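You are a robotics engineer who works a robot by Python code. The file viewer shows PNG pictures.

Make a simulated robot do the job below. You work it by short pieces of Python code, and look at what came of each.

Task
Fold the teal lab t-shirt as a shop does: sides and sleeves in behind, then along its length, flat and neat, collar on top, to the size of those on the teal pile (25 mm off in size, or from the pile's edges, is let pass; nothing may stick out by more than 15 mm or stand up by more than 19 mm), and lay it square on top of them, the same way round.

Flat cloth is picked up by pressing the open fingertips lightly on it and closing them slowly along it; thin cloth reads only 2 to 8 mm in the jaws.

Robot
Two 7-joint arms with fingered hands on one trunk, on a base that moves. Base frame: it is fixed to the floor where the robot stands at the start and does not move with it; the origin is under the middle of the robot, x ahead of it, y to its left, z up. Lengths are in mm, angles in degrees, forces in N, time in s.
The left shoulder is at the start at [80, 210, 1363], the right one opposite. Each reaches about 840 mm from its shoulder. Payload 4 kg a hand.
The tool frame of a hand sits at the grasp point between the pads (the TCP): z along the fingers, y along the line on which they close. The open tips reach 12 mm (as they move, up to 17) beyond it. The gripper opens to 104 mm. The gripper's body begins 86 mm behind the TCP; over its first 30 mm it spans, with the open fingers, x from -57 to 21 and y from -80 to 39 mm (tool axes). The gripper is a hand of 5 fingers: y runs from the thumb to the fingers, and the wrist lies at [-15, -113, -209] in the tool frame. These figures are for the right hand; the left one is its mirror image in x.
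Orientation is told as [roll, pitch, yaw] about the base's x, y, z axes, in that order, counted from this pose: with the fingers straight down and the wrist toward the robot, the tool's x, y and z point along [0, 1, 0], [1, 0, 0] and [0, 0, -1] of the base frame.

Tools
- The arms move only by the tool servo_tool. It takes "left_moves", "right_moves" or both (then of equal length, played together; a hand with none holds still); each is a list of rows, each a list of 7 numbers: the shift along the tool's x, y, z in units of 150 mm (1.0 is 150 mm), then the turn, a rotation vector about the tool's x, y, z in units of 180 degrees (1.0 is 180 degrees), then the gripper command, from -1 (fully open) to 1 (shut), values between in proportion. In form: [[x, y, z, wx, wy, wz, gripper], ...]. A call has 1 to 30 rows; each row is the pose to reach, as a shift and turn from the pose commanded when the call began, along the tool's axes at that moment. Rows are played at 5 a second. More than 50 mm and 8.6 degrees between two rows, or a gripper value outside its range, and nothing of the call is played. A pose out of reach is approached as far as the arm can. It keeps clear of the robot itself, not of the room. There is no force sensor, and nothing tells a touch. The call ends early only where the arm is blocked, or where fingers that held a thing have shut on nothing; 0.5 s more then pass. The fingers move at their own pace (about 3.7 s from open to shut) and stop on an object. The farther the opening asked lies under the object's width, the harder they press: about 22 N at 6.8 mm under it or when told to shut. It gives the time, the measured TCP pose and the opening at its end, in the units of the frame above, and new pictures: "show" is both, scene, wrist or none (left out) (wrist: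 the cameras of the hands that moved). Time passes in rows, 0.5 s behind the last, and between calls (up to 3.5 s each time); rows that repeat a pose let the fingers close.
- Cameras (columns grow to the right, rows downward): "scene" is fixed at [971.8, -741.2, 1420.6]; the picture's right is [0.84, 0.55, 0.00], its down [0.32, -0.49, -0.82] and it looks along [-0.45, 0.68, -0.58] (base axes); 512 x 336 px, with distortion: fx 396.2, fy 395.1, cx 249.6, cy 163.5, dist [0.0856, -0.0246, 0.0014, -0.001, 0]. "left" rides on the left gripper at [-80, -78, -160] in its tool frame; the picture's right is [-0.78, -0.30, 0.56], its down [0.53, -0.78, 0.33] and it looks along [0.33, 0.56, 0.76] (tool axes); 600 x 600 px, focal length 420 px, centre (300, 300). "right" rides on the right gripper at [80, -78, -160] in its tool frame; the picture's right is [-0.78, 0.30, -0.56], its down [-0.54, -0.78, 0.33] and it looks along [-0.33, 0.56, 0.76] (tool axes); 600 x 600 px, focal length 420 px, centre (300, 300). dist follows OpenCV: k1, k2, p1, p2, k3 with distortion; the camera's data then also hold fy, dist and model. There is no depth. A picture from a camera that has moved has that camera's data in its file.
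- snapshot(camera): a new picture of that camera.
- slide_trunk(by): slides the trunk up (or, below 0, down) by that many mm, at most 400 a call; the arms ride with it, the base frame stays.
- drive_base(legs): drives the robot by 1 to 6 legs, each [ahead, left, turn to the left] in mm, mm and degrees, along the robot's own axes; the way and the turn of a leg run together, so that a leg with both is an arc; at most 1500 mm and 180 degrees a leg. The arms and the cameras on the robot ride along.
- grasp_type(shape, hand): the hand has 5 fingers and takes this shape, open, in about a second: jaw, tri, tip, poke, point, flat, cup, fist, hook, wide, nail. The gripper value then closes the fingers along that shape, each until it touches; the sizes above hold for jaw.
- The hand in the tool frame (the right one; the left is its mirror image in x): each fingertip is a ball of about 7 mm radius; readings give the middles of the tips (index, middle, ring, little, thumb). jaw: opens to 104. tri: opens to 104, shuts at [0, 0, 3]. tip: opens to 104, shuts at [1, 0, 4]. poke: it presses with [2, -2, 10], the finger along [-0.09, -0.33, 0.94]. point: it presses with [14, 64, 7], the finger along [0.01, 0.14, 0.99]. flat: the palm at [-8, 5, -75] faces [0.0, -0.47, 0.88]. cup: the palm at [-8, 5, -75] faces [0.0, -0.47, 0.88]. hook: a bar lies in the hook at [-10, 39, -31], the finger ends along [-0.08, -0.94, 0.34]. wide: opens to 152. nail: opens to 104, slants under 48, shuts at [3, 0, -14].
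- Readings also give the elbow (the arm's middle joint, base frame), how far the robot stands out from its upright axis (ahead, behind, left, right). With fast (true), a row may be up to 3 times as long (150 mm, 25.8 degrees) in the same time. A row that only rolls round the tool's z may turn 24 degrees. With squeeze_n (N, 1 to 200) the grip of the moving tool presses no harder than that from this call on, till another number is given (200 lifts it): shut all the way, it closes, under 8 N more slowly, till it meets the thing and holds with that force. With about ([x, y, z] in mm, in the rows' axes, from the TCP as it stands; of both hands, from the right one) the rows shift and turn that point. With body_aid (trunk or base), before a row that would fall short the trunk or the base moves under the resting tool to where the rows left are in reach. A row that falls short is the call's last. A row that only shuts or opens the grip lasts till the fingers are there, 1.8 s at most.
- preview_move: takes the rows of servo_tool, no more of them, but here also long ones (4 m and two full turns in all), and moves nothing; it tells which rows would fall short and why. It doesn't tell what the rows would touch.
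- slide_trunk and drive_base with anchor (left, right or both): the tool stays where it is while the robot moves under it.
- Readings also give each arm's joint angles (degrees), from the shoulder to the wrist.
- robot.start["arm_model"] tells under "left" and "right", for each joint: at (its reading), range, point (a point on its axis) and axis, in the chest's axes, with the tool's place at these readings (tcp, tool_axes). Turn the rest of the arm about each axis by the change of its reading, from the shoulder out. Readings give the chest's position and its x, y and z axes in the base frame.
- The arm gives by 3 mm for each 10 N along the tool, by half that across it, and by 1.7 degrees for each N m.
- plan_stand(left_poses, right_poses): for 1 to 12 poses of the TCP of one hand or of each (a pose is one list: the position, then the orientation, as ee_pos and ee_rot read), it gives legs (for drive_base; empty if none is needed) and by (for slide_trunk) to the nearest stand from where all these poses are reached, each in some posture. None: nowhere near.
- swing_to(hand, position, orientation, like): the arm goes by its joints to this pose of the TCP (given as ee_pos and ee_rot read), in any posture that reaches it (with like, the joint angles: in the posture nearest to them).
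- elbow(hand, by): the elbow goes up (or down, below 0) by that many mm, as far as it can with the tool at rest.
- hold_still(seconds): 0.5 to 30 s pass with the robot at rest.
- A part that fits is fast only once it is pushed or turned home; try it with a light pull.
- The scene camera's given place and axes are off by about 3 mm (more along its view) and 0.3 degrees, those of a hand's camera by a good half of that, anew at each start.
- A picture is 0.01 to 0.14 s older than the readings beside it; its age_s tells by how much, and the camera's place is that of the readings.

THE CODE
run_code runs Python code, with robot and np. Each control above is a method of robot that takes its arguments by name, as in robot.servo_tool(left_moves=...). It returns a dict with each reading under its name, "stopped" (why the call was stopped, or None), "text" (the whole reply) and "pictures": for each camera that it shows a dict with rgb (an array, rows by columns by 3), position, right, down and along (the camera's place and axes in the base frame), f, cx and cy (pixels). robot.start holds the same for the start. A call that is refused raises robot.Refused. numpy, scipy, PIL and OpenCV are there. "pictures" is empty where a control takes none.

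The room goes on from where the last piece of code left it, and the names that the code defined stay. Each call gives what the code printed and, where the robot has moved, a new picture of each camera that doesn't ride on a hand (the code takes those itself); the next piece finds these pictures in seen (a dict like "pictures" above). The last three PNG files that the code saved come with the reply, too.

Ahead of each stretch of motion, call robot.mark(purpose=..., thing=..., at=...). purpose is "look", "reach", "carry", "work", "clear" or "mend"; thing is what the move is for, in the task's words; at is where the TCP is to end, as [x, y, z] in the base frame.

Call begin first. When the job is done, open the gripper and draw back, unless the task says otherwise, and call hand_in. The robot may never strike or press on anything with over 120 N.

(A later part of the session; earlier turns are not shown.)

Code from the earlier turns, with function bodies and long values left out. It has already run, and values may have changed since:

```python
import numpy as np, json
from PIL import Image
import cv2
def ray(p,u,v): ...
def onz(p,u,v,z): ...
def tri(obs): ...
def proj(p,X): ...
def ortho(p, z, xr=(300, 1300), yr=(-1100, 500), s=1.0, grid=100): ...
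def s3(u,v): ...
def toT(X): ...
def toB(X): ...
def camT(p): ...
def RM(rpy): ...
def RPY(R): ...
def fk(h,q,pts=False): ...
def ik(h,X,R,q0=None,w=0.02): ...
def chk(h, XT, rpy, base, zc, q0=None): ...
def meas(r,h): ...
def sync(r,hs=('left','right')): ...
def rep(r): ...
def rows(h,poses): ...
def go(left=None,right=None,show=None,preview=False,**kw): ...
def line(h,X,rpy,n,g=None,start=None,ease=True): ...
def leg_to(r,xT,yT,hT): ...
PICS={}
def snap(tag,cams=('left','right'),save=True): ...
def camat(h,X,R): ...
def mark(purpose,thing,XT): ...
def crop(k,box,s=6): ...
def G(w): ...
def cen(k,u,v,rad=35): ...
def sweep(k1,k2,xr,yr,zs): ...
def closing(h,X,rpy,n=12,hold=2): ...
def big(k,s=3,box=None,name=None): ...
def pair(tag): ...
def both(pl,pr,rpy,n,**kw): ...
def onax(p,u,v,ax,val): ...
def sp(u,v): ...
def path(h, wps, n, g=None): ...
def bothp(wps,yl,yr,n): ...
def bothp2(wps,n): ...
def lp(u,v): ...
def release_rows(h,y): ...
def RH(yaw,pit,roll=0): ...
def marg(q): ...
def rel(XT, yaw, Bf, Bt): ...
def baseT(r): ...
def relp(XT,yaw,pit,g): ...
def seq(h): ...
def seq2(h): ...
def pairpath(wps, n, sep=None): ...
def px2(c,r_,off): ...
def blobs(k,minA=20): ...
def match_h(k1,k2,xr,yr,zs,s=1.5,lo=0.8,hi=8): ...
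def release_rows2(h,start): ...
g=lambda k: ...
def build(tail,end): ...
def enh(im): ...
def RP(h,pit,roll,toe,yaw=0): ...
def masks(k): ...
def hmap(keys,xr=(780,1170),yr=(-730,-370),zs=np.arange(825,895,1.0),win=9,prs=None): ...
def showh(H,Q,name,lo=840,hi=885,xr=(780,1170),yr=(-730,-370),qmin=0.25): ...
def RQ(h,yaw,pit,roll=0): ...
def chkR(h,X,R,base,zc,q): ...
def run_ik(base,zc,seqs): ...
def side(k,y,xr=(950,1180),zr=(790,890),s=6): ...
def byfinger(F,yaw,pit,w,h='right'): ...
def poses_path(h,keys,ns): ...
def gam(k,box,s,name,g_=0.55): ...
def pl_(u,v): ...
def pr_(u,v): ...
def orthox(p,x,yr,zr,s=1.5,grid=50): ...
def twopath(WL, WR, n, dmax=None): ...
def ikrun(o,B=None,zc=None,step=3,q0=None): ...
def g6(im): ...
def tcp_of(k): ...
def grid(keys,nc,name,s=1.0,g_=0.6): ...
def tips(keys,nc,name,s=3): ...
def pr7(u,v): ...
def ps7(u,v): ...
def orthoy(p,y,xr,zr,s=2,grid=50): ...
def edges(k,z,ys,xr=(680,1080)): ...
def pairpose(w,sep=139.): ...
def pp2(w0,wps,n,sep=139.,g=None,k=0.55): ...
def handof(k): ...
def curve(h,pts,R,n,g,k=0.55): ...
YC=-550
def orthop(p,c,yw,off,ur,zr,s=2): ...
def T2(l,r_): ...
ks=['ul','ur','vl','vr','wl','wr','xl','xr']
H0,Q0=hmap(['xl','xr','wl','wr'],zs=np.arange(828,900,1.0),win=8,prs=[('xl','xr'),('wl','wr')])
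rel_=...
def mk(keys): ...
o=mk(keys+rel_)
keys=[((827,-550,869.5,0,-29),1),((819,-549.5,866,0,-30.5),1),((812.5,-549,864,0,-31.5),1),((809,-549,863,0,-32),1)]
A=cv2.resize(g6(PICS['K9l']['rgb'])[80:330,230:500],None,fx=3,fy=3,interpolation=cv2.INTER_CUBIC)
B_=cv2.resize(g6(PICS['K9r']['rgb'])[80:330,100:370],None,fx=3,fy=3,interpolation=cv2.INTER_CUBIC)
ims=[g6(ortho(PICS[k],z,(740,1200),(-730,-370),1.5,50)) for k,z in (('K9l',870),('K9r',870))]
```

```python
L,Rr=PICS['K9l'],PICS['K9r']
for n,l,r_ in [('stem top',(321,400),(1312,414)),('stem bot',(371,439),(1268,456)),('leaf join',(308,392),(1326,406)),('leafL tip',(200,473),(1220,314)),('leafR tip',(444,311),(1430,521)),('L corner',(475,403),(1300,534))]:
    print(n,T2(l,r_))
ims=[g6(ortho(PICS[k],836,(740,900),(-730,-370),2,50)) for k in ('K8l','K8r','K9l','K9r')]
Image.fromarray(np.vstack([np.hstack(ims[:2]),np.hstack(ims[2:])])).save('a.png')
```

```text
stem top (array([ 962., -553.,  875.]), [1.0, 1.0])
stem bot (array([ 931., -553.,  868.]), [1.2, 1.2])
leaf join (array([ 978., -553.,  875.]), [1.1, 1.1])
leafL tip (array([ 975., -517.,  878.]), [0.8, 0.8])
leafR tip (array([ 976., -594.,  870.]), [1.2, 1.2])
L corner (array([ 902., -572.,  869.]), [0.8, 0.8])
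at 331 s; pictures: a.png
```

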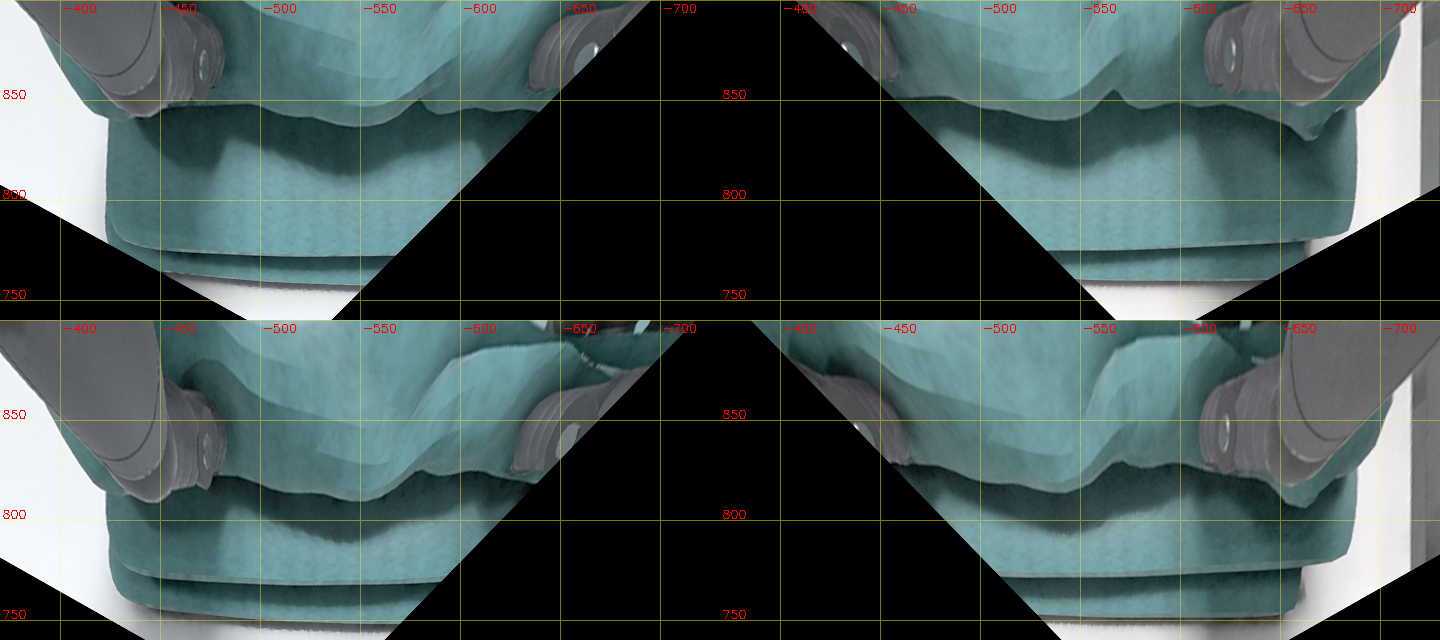

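```python
import matplotlib; matplotlib.use('Agg'); import matplotlib.pyplot as plt
fig,ax=plt.subplots(1,2,figsize=(15,8))
yy=-520
for k in ['K1r','J7r','J3r','K8l','K9l','K9r']:
    p=PICS[k];xs=np.arange(730,810,0.25)
    prof=0
    for y in np.arange(yy-6,yy+7,2):
        Wp=np.stack([xs,np.full_like(xs,y),np.full_like(xs,820.)],-1);u,v=proj(p,Wp)
        prof=prof+cv2.remap(p['rgb'],u[None].astype('f4'),v[None].astype('f4'),cv2.INTER_LINEAR)[0].astype(float)/7
    ax[0].plot(xs,prof[:,1],label=k)
    g_=prof[:,1];sat=prof[:,1]-prof[:,0]
    i0=np.argmax(sat>15)
    dg=np.gradient(cv2.GaussianBlur(g_[None],(0,0),2)[0]);i1=i0+20+np.argmax(dg[i0+20:])
    c=p['position'];print(k,np.round(c),'lower edge',xs[i0],'upper edge',xs[i1])
    for i,ls in((i0,'--'),(i1,'-')):
        zs=np.array([795,850.]);ax[1].plot(c[0]+(xs[i]-c[0])*(c[2]-zs)/(c[2]-820),zs,ls,label=k)
ax[0].legend();ax[1].legend();ax[1].grid();ax[0].grid();ax[1].set_aspect('equal');fig.savefig('a.png',dpi=90)
```

```text
Traceback (most recent call last):
  File "code171", line 2, in <module>
    import matplotlib; matplotlib.use('Agg'); import matplotlib.pyplot as plt
    ^^^^^^^^^^^^^^^^^
ModuleNotFoundError: No module named 'matplotlib'
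at 331 s; pictures: none, as the robot has not moved
```

```python
yy=-520;strips=[]
for k in ['K1r','J7r','J3r','K8l','K9l','K9r']:
    p=PICS[k];xs=np.arange(730,810,0.25)
    prof=0
    for y in np.arange(yy-6,yy+7,2):
        Wp=np.stack([xs,np.full_like(xs,y),np.full_like(xs,820.)],-1);u,v=proj(p,Wp)
        prof=prof+cv2.remap(p['rgb'],u[None].astype('f4'),v[None].astype('f4'),cv2.INTER_LINEAR)[0].astype(float)/7
    g_=prof[:,1];sat=prof[:,1]-prof[:,0]
    i0=np.argmax(sat>15)
    dg=np.gradient(cv2.GaussianBlur(g_[None],(0,0),2)[0]);i1=i0+20+np.argmax(dg[i0+20:])
    c=p['position'];f=lambda i,z:round(c[0]+(xs[i]-c[0])*(c[2]-z)/(c[2]-820),1)
    print(k,np.round(c),'lower',[f(i0,z) for z in (802,808,814)],'upper',[f(i1,z) for z in (820,826,832,838)])
    strips.append(g6(ortho(p,820,(730,830),(-700,-400),2.5,10)))
Image.fromarray(np.vstack([np.hstack(strips[i:i+2]) for i in (0,2,4)])).save('a.png')
```

```text
K1r [ 459.  -78. 1170.] lower [np.float64(784.4), np.float64(779.1), np.float64(773.8)] upper [np.float64(789.5), np.float64(783.8), np.float64(778.2), np.float64(772.5)]
J7r [ 638. -209. 1240.] lower [np.float64(781.1), np.float64(779.2), np.float64(777.2)] upper [np.float64(784.5), np.float64(782.4), np.float64(780.3), np.float64(778.2)]
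J3r [ 576. -210. 1208.] lower [np.float64(781.9), np.float64(778.9), np.float64(775.8)] upper [np.float64(785.8), np.float64(782.5), np.float64(779.2), np.float64(776.0)]
K8l [ 672. -518.  977.] lower [np.float64(779.6), np.float64(775.9), np.float64(772.2)] upper [np.float64(783.2), np.float64(779.0), np.float64(774.7), np.float64(770.5)]
K9l [ 641. -518.  955.] lower [np.float64(780.3), np.float64(774.9), np.float64(769.4)] upper [np.float64(784.5), np.float64(778.2), np.float64(771.8), np.float64(765.5)]
K9r [ 642. -583.  957.] lower [np.float64(785.7), np.float64(780.1), np.float64(774.6)] upper [np.float64(788.8), np.float64(782.3), np.float64(775.9), np.float64(769.5)]
at 331 s; pictures: a.png
```

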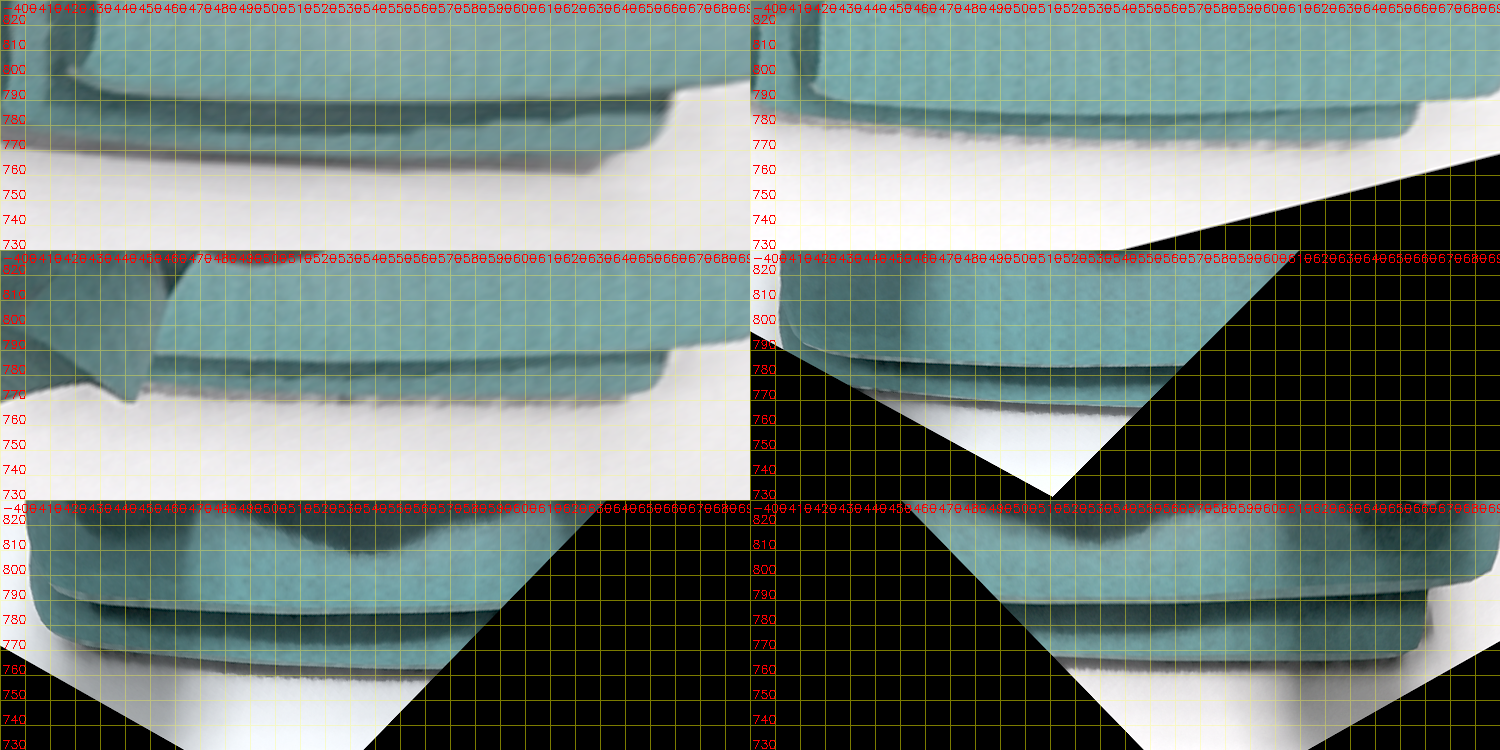

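```python
rel_=[((809,-549,863.5,0,-32),G(12)),((809,-549,865,0,-32),G(18)),((809,-549,866.5,0,-32),G(24)),((808.5,-549,868,0,-32),G(30)),((808,-549,869.5,0,-32),G(36)),((807,-549,871,0,-32),G(42)),((805,-549,873,0,-32),G(48)),((800,-549,875,0,-32),G(53)),((792,-549,877,0,-31),G(58)),((782,-549,881,0,-30),G(62)),((772,-549,889,0,-28),G(66)),((765,-549,903,0,-26),G(70))]
mark('clear','teal lab t-shirt',(790,-700,1060))
r=go(**mk(rel_))
snap('L0',('left','right'),save=False)
Image.fromarray(np.hstack([g6(PICS['L0l']['rgb']),g6(PICS['L0r']['rgb'])])).save('a.png')
```

```text
t 335.0 stopped None base [ 350.1 -502.6] -0.8000000000000007 chest z 1363.2
  left [ 765.  -479.9  902.9] [ -2.8 -27.1 -13.4] w 72.0 dcmd [-0.  -0.4 -0.1] q [-53.2, -18.3, 10.2, 95.1, -56.3, -28.9, 71.7] elb [ 364.4 -205.8 1085. ]
  right [ 765.6 -619.4  903.2] [  3.2 -27.5  13.1] w 69.3 dcmd [ 0.6 -0.9  0.2] q [33.2, -28.3, -22.2, 98.5, 57.3, -25.9, -75.0] elb [ 293.1 -632.9 1108. ]
at 335 s; pictures: scene, a.png
```

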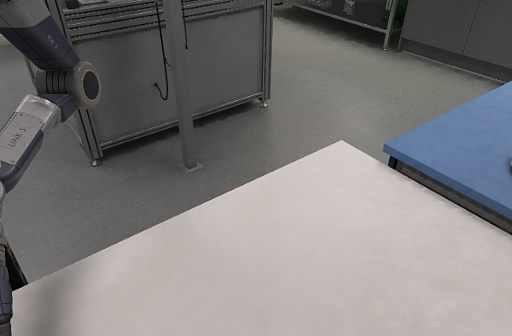

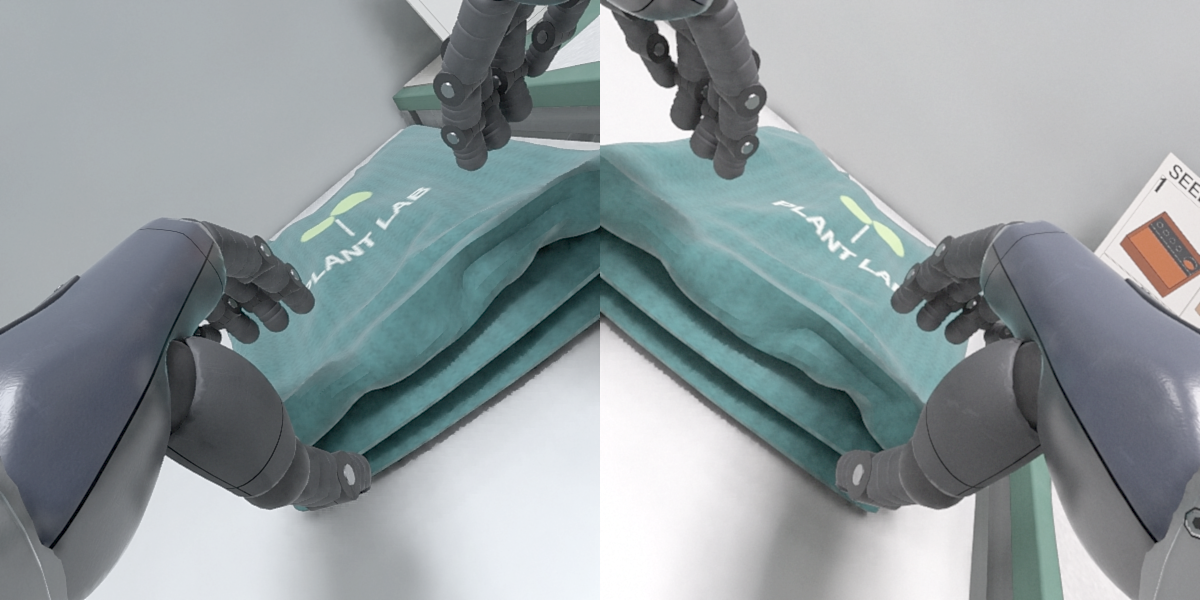

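```python
free={}
for h,k in(('left','K0l'),('right','K0r')):
    im=cv2.GaussianBlur(PICS['L0'+h[0]]['rgb'],(0,0),1).astype(int)
    m=np.ones((600,600),np.uint8)
    poly=np.array([(0,330),(150,215),(215,218),(268,238),(318,295),(290,335),(255,345),(285,400),(305,445),(372,455),(372,505),(290,515),(230,495),(170,455),(130,540),(75,600),(0,600)])
    if h=='right': poly=poly*[-1,1]+[603,2]
    cv2.fillPoly(m,[poly.astype(np.int32)],0);free[h]=m
gx,gy=np.meshgrid(np.linspace(765,1150,20),np.linspace(-705,-395,16));PW=np.stack([gx,gy,np.full_like(gx,855)],-1).reshape(-1,3)
def cover(h,X,R):
    c=camat(h,X,R);d=PW-c['position'];z=d@c['along'];u=300+419.5*(d@c['right'])/z;v=300+419.5*(d@c['down'])/z
    ok=(u>3)&(u<596)&(v>3)&(v<596)&(z>0)
    ok[ok]=free[h][v[ok].astype(int),u[ok].astype(int)]>0
    return ok.mean(),c['position']
res=[]
for x in (780,820,860,900,940):
  for dy in (100,130,160,200,240):
    for z in (1040,1080,1120):
      for pit in (-10,0,8):
        for toe in (0,10,20,30):
          for roll in (0,10,20):
            cv_,cp=cover('left',(x,YC+dy,z),RP('left',pit,roll,toe))
            res.append((cv_,x,dy,z,pit,toe,roll,*cp.round()))
res=np.array(res);
for z in (1040,1080,1120):
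    s=res[res[:,3]==z];s=s[np.lexsort((-s[:,7],-s[:,0].round(2)))];print(s[:8].round(2).tolist())
```

```text
[[0.96, 780.0, 240.0, 1040.0, 8.0, 30.0, 10.0, 695.0, -313.0, 1215.0], [0.94, 780.0, 240.0, 1040.0, 8.0, 20.0, 20.0, 703.0, -302.0, 1218.0], [0.94, 780.0, 200.0, 1040.0, 8.0, 30.0, 0.0, 695.0, -381.0, 1212.0], [0.93, 780.0, 200.0, 1040.0, 8.0, 20.0, 10.0, 703.0, -371.0, 1217.0], [0.92, 780.0, 160.0, 1040.0, 8.0, 10.0, 20.0, 714.0, -398.0, 1223.0], [0.92, 780.0, 200.0, 1040.0, 8.0, 10.0, 20.0, 714.0, -358.0, 1223.0], [0.92, 780.0, 200.0, 1040.0, 8.0, 20.0, 20.0, 703.0, -342.0, 1218.0], [0.92, 780.0, 240.0, 1040.0, 8.0, 30.0, 20.0, 695.0, -285.0, 1213.0]]
[[0.96, 780.0, 240.0, 1080.0, 8.0, 20.0, 20.0, 703.0, -302.0, 1258.0], [0.96, 780.0, 240.0, 1080.0, 8.0, 30.0, 0.0, 695.0, -341.0, 1252.0], [0.95, 780.0, 240.0, 1080.0, 8.0, 30.0, 10.0, 695.0, -313.0, 1255.0], [0.94, 780.0, 200.0, 1080.0, 8.0, 10.0, 20.0, 714.0, -358.0, 1263.0], [0.94, 780.0, 200.0, 1080.0, 8.0, 30.0, 0.0, 695.0, -381.0, 1252.0], [0.93, 780.0, 160.0, 1080.0, 8.0, 0.0, 20.0, 727.0, -412.0, 1266.0], [0.93, 780.0, 200.0, 1080.0, 8.0, 20.0, 10.0, 703.0, -371.0, 1257.0], [0.92, 820.0, 240.0, 1080.0, 8.0, 30.0, 10.0, 735.0, -313.0, 1255.0]]
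[[0.96, 780.0, 240.0, 1120.0, 8.0, 30.0, 0.0, 695.0, -341.0, 1292.0], [0.95, 780.0, 160.0, 1120.0, 8.0, 0.0, 20.0, 727.0, -412.0, 1306.0], [0.95, 780.0, 240.0, 1120.0, 8.0, 20.0, 20.0, 703.0, -302.0, 1298.0], [0.94, 780.0, 130.0, 1120.0, 8.0, 0.0, 20.0, 727.0, -442.0, 1306.0], [0.94, 780.0, 200.0, 1120.0, 8.0, 10.0, 20.0, 714.0, -358.0, 1303.0], [0.94, 780.0, 240.0, 1120.0, 8.0, 30.0, 10.0, 695.0, -313.0, 1295.0], [0.93, 780.0, 100.0, 1120.0, 8.0, 0.0, 10.0, 726.0, -502.0, 1300.0], [0.93, 780.0, 130.0, 1120.0, 8.0, 0.0, 10.0, 726.0, -472.0, 1300.0]]
at 335 s; pictures: none, as the robot has not moved
```

```python
o={'left':curve('left',[(765,-455,980),(785,YC+160,1060)],RP('left',3,12,10),10,G(80)),
   'right':curve('right',[(765,-645,980),(785,YC-160,1060)],RP('right',3,12,10),10,G(80))}
pr=go(**o,preview=True)
if 'every row is in reach' in pr['text']:
    mark('clear','teal lab t-shirt',(785,YC-160,1060))
    r=go(**o)
    snap('L1',('left','right'),save=False)
    Image.fromarray(np.hstack([g6(PICS['L1l']['rgb']),g6(PICS['L1r']['rgb'])])).save('a.png')
    ims=[g6(ortho(PICS[k],860,(740,1180),(-740,-360),1.9,50)) for k in ('L1l','L1r')]
    Image.fromarray(np.hstack(ims)).save('b.png')
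```

```text
every row is in reach
left fingertips at the last pose, as now bent (base frame): [[637.0, -663.0, 1056.0], [645.0, -648.0, 1053.0], [655.0, -633.0, 1053.0], [664.0, -620.0, 1063.0], [566.0, -615.0, 1056.0]]
right fingertips at the last pose, as now bent (base frame): [[537.0, -938.0, 1056.0], [534.0, -954.0, 1053.0], [531.0, -971.0, 1053.0], [531.0, -989.0, 1062.0], [453.0, -929.0, 1057.0]]
t 338.1 stopped None base [ 350.1 -502.6] -0.8000000000000007 chest z 1363.3
  left [ 785.2 -391.1 1059.6] [-12.1   0.8 -10. ] w 81.8 dcmd [ 0.2 -1.1 -0.4] q [-45.8, 12.1, 46.1, 119.0, 7.8, -93.1, -4.8] elb [ 457.9 -339.9 1067. ]
  right [ 786.  -711.1 1058.3] [12.6  0.9  9.7] w 79.2 dcmd [ 1.  -1.1 -1.7] q [41.2, 12.6, -28.5, 115.7, 28.5, -93.9, -7.2] elb [ 458.4 -753.7 1067. ]
at 338 s; pictures: scene, a.png, b.png
```

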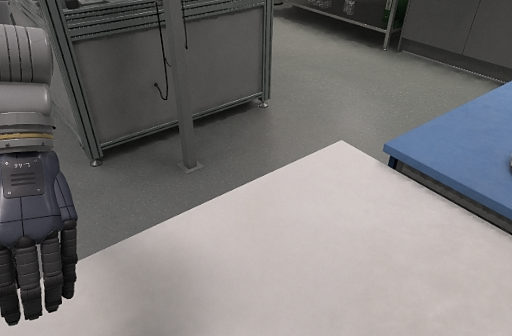

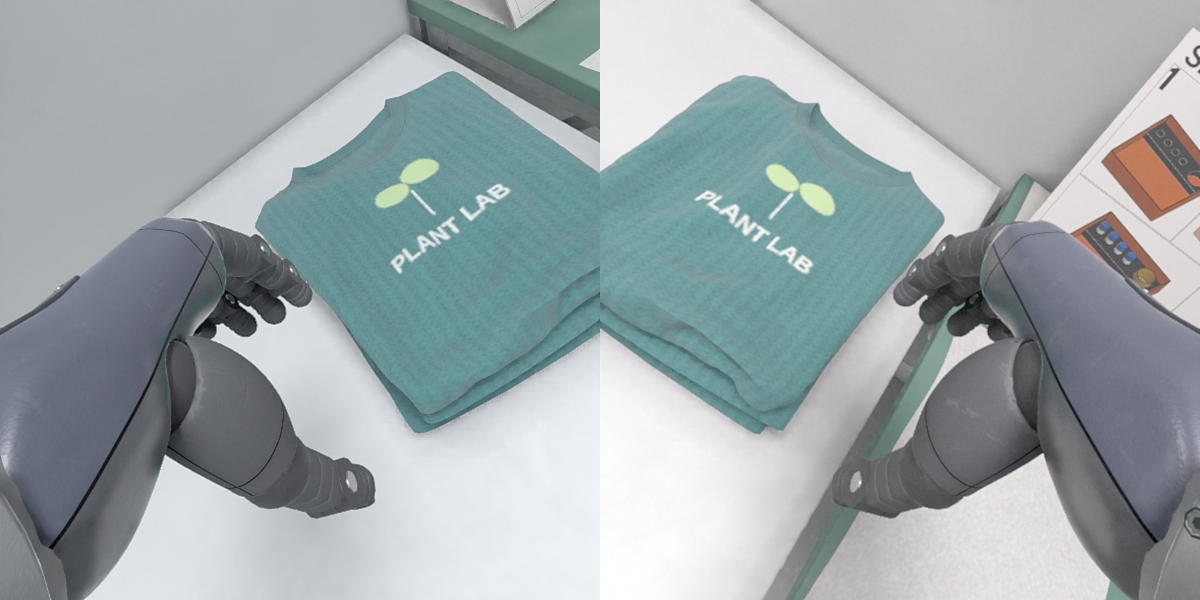

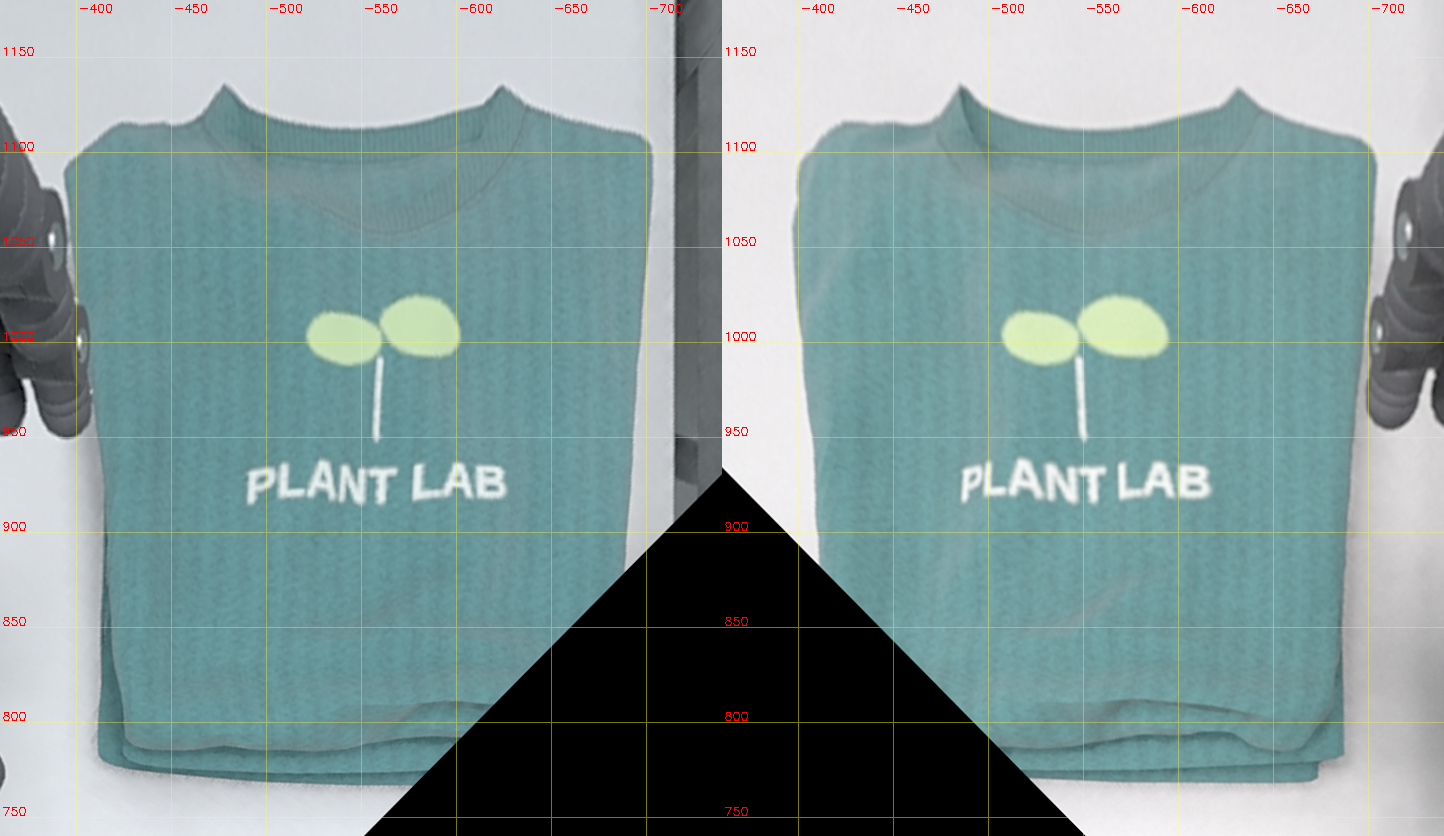

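```python
H,Q=hmap(['L1l','L1r','L0l','L0r'],xr=(770,1160),yr=(-730,-370),zs=np.arange(835,900,1.0),win=7,prs=[('L1l','L1r')])
showh(H,Q,'a.png',lo=845,hi=890,xr=(770,1160))
H2,Q2=hmap(['L0l','L0r','L1l','L1r'],xr=(770,1160),yr=(-730,-370),zs=np.arange(835,900,1.0),win=7,prs=[('L0l','L0r'),('L0l','L1l'),('L0r','L1r'),('L1l','L1r')])
showh(H2,Q2,'b.png',lo=845,hi=890,xr=(770,1160))
A=cv2.resize(g6(PICS['L0l']['rgb'])[100:520,180:600],None,fx=1.9,fy=1.9,interpolation=cv2.INTER_CUBIC)
B_=cv2.resize(g6(PICS['L0r']['rgb'])[100:520,0:420],None,fx=1.9,fy=1.9,interpolation=cv2.INTER_CUBIC)
Image.fromarray(np.hstack([A,B_])).save('c.png')
```

```text
at 338 s; pictures: a.png, b.png, c.png
```

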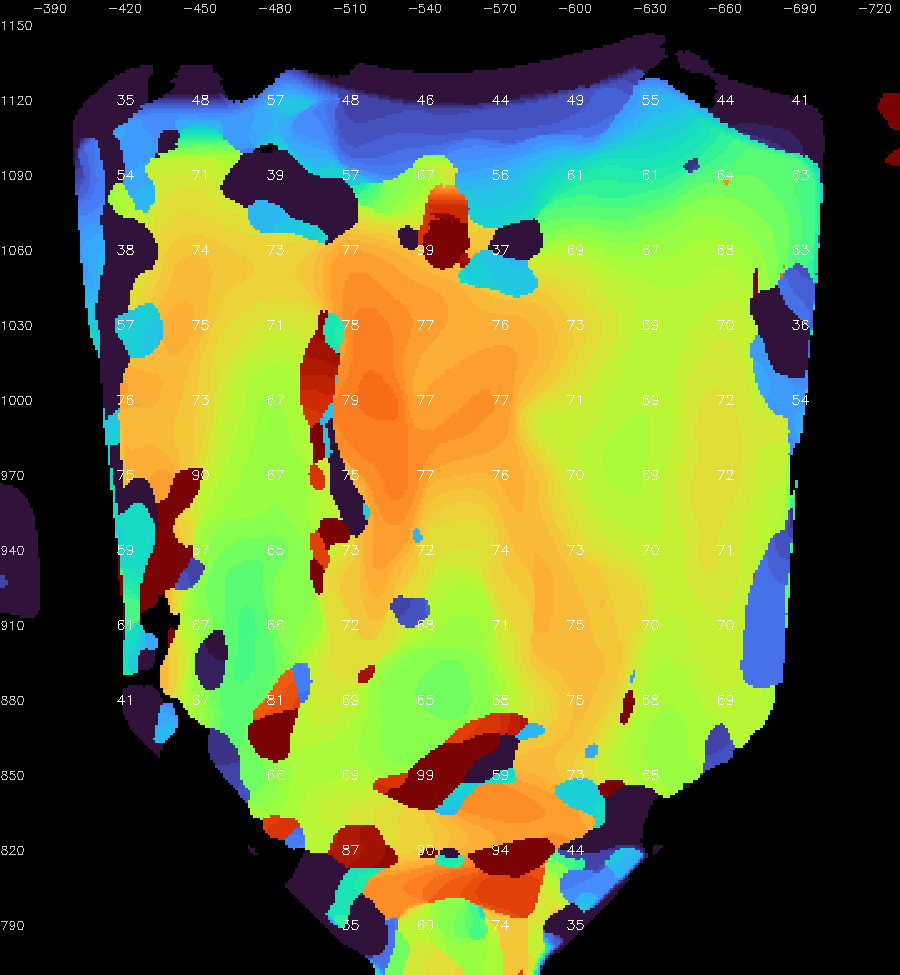

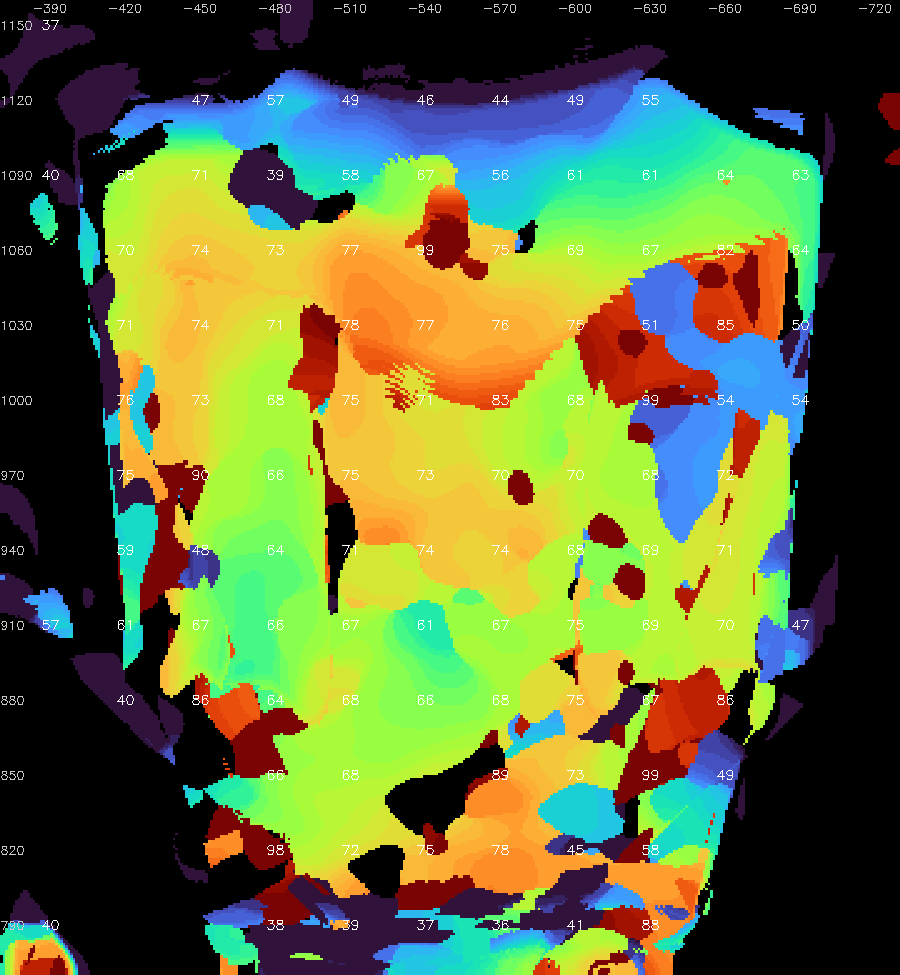

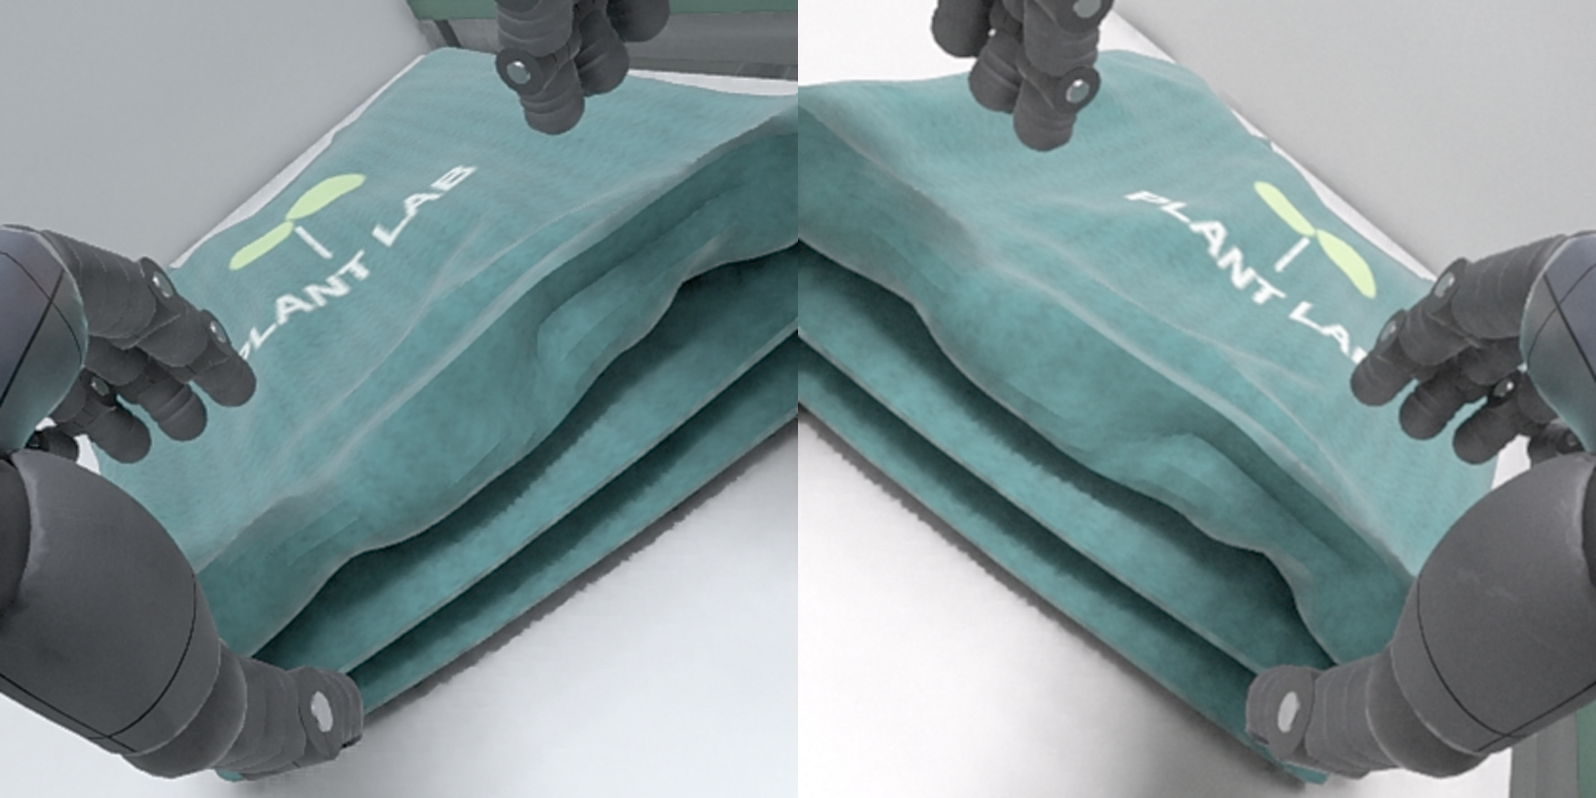

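```python
ks=['yr','zr','Ar','Br','Cr','Dr']
Image.fromarray(np.vstack([np.hstack([cv2.resize(g6(PICS[k]['rgb']),(520,520)) for k in ks[i:i+3]]) for i in (0,3)])).save('a.png')
ks=['yl','zl','Al','Bl','Cl','Dl']
Image.fromarray(np.vstack([np.hstack([cv2.resize(g6(PICS[k]['rgb']),(520,520)) for k in ks[i:i+3]]) for i in (0,3)])).save('b.png')
ks=['El','Er','G3l','G4l','G5l','G6l']
Image.fromarray(np.vstack([np.hstack([cv2.resize(g6(PICS[k]['rgb']),(520,520)) for k in ks[i:i+3]]) for i in (0,3)])).save('c.png')
for k in ['yl','yr','zl','zr','Al','Ar','Br','Cr','Dl','Dr','El','Er','G3l','G4l','G5l','G6l']: print(k,handof(k)[0].round(),handof(k)[1].round())
```

```text
yl [1007. -268.  929.] [-45. -25.  -0.]
yr [1091. -474.  935.] [45. -0. -0.]
zl [1009. -271.  928.] [-45. -25.  -0.]
zr [1126. -455.  852.] [10. 30. -0.]
Al [1009. -271.  928.] [-45. -25.  -0.]
Ar [1103. -457.  869.] [10. -0.  0.]
Br [1081. -461.  863.] [10. -5. -0.]
Cr [1057. -465.  863.] [10. -9. -0.]
Dl [1009. -271.  928.] [-45. -25.  -0.]
Dr [1050. -465.  917.] [10. -9. -0.]
El [949. -75. 964.] [-50. -25.  -0.]
Er [ 991. -306.  839.] [42.  0. -0.]
G3l [1047. -434.  888.] [-55.  -3.   0.]
G4l [1076. -433.  853.] [-55.  -4.   0.]
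G5l [1083. -442.  854.] [-55.  -3.   0.]
G6l [1083. -442.  989.] [-55.  -3.  -0.]
at 338 s; pictures: a.png, b.png, c.png
```

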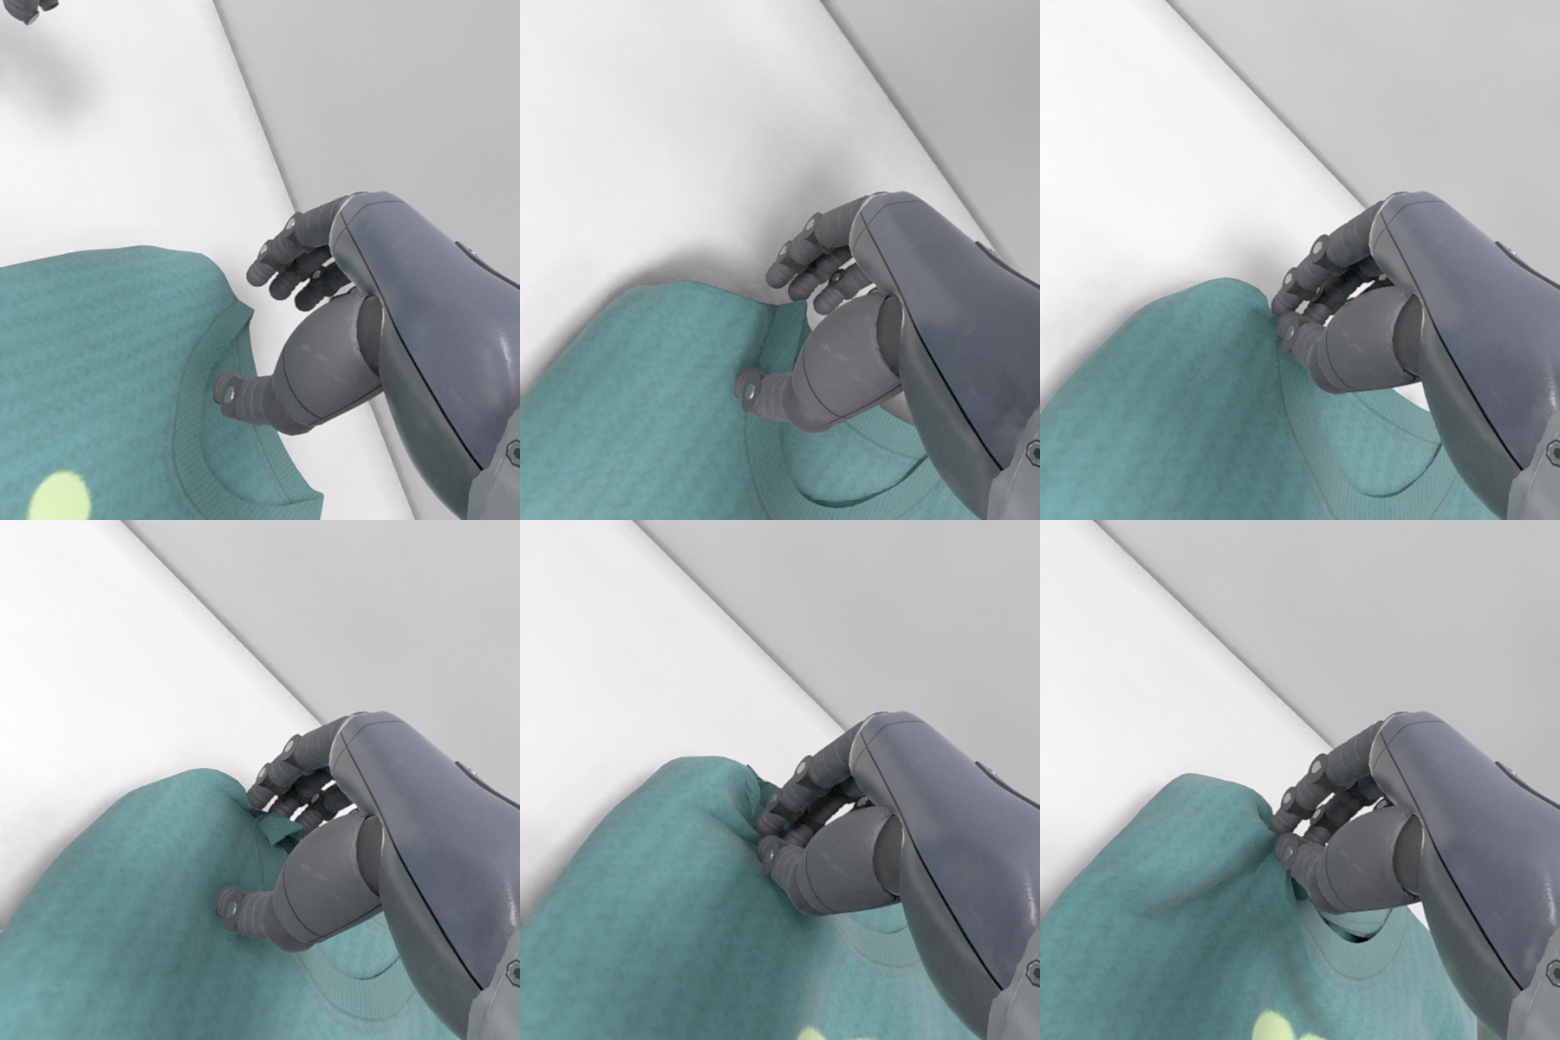

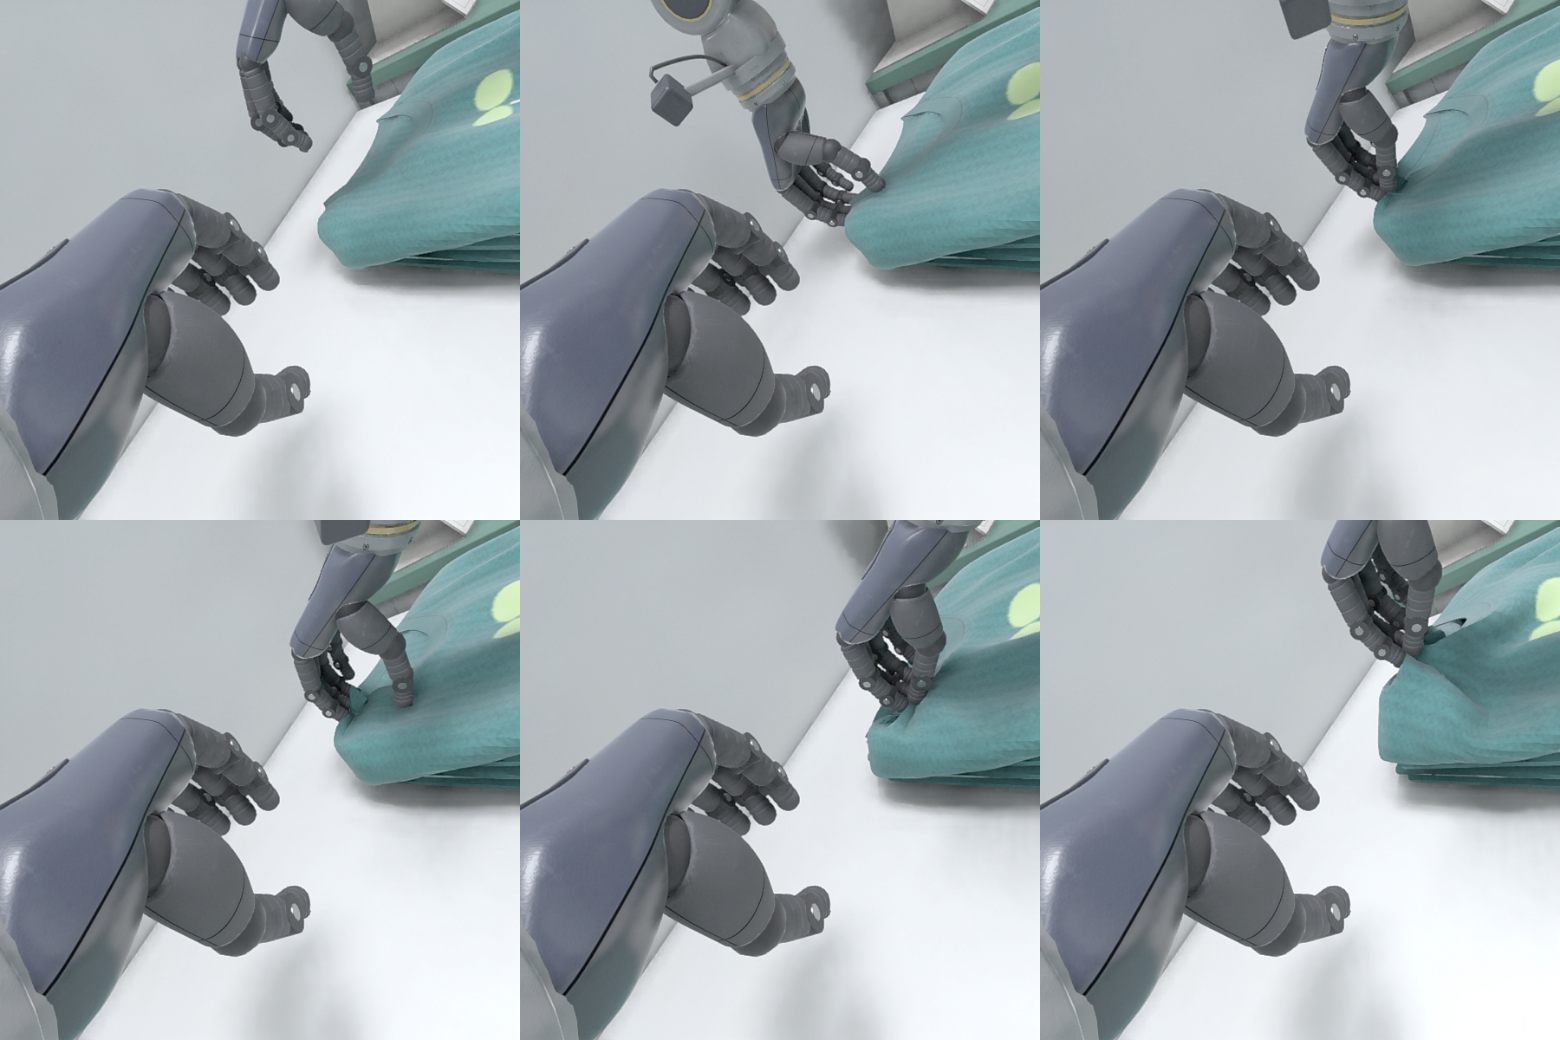

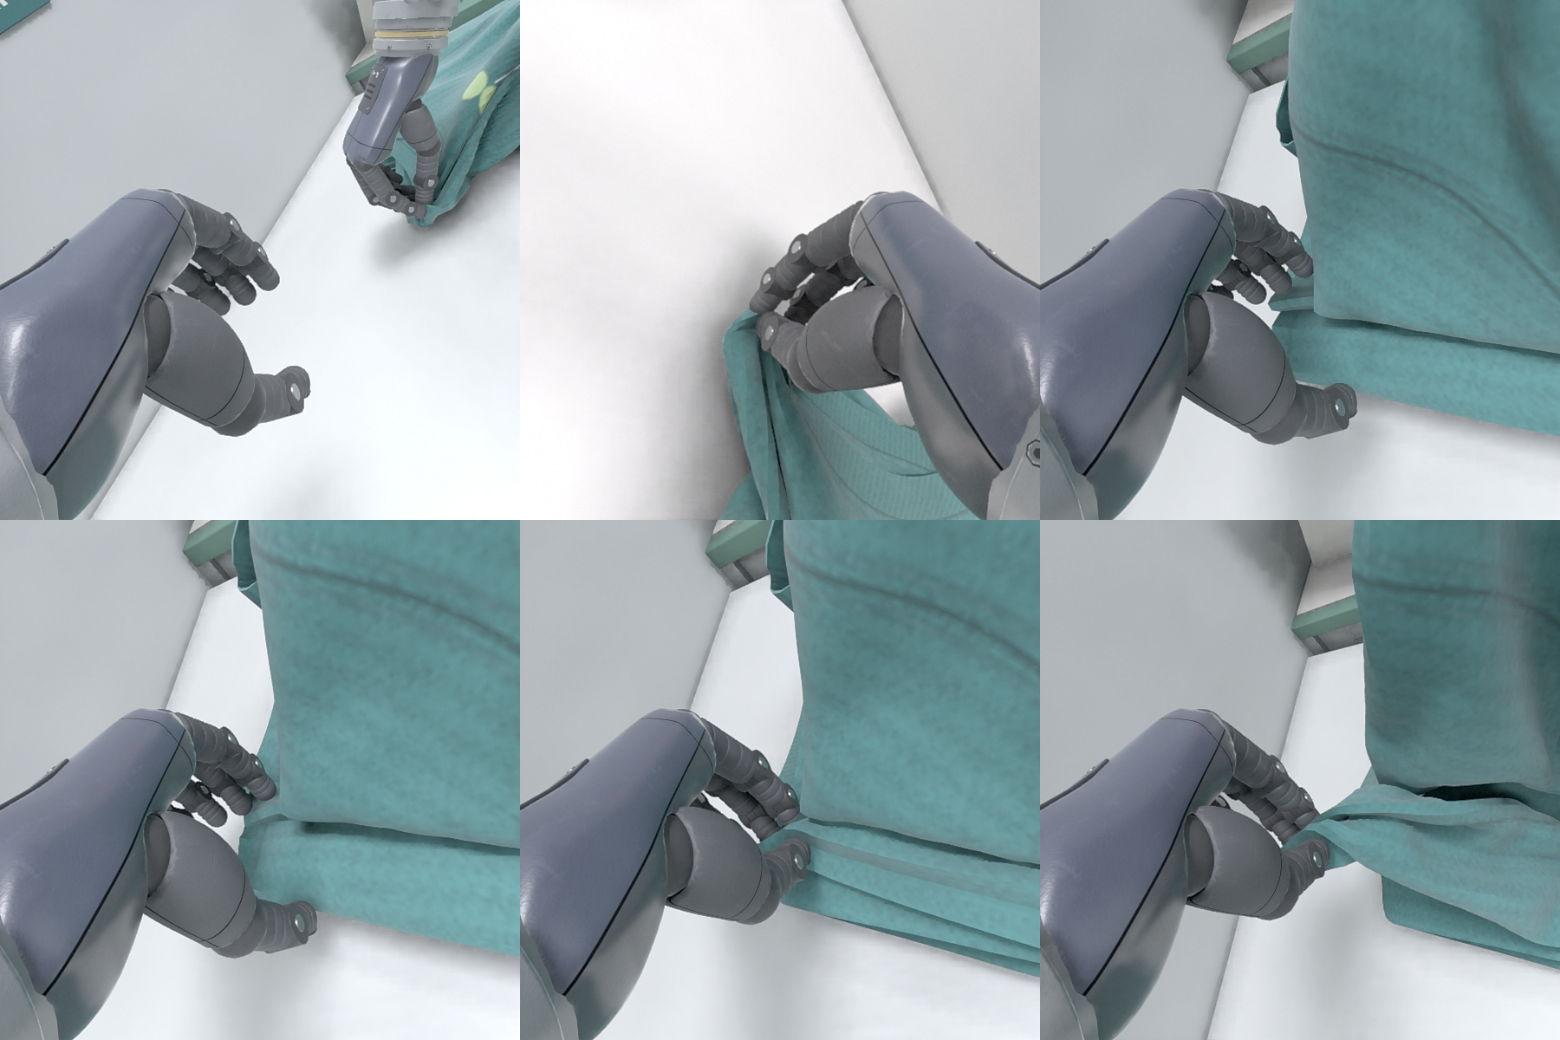

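```python
A=cv2.resize(g6(PICS['L1l']['rgb'])[0:160,380:600],None,fx=3.5,fy=3.5,interpolation=cv2.INTER_CUBIC)
B_=cv2.resize(g6(PICS['L1r']['rgb'])[100:260,340:560],None,fx=3.5,fy=3.5,interpolation=cv2.INTER_CUBIC)
Image.fromarray(np.hstack([A,B_])).save('a.png')
ims=[g6(ortho(PICS[k],850,(900,1300),(-950,-650),1.7,50)) for k in ('L1l','L1r','K4r')]
Image.fromarray(np.hstack(ims)).save('b.png')
def side_edges(k,z,xs=(860,900,940,980,1010,1040,1070,1085,1095)):
    p=PICS[k];ys=np.arange(-360,-740,-0.5);out=[]
    for x in xs:
        Wp=np.stack([np.full_like(ys,x),ys,np.full_like(ys,z)],-1);u,v=proj(p,Wp)
        c=cv2.remap(cv2.GaussianBlur(p['rgb'],(0,0),0.6),u[None].astype('f4'),v[None].astype('f4'),cv2.INTER_LINEAR)[0].astype(float)
        m=(c[:,1]>c[:,0]*1.3)&(c[:,1]>25);i=np.where(m)[0]
        out.append((x,ys[i[0]],ys[i[-1]],ys[i[0]]-ys[i[-1]]) if len(i) else (x,))
    return out
for k in('L1l','L1r'): print(k,PICS[k]['position'].round(),[tuple(float(a) for a in t) for t in side_edges(k,855)])
```

```text
L1l [ 703. -423. 1233.] [(860.0, -413.5, -671.0, 257.5), (900.0, -415.0, -692.0, 277.0), (940.0, -414.0, -695.0, 281.0), (980.0, -409.0, -697.0, 288.0), (1010.0, -406.0, -699.5, 293.5), (1040.0, -400.0, -701.5, 301.5), (1070.0, -397.5, -704.5, 307.0), (1085.0, -395.0, -705.5, 310.5), (1095.0, -395.0, -705.5, 310.5)]
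L1r [ 705. -681. 1233.] [(860.0, -432.0, -685.0, 253.0), (900.0, -408.5, -687.0, 278.5), (940.0, -406.5, -690.0, 283.5), (980.0, -401.5, -693.5, 292.0), (1010.0, -400.0, -696.5, 296.5), (1040.0, -396.5, -699.5, 303.0), (1070.0, -396.5, -701.5, 305.0), (1085.0, -399.5, -702.5, 303.0), (1095.0, -402.5, -703.0, 300.5)]
at 338 s; pictures: a.png, b.png
```

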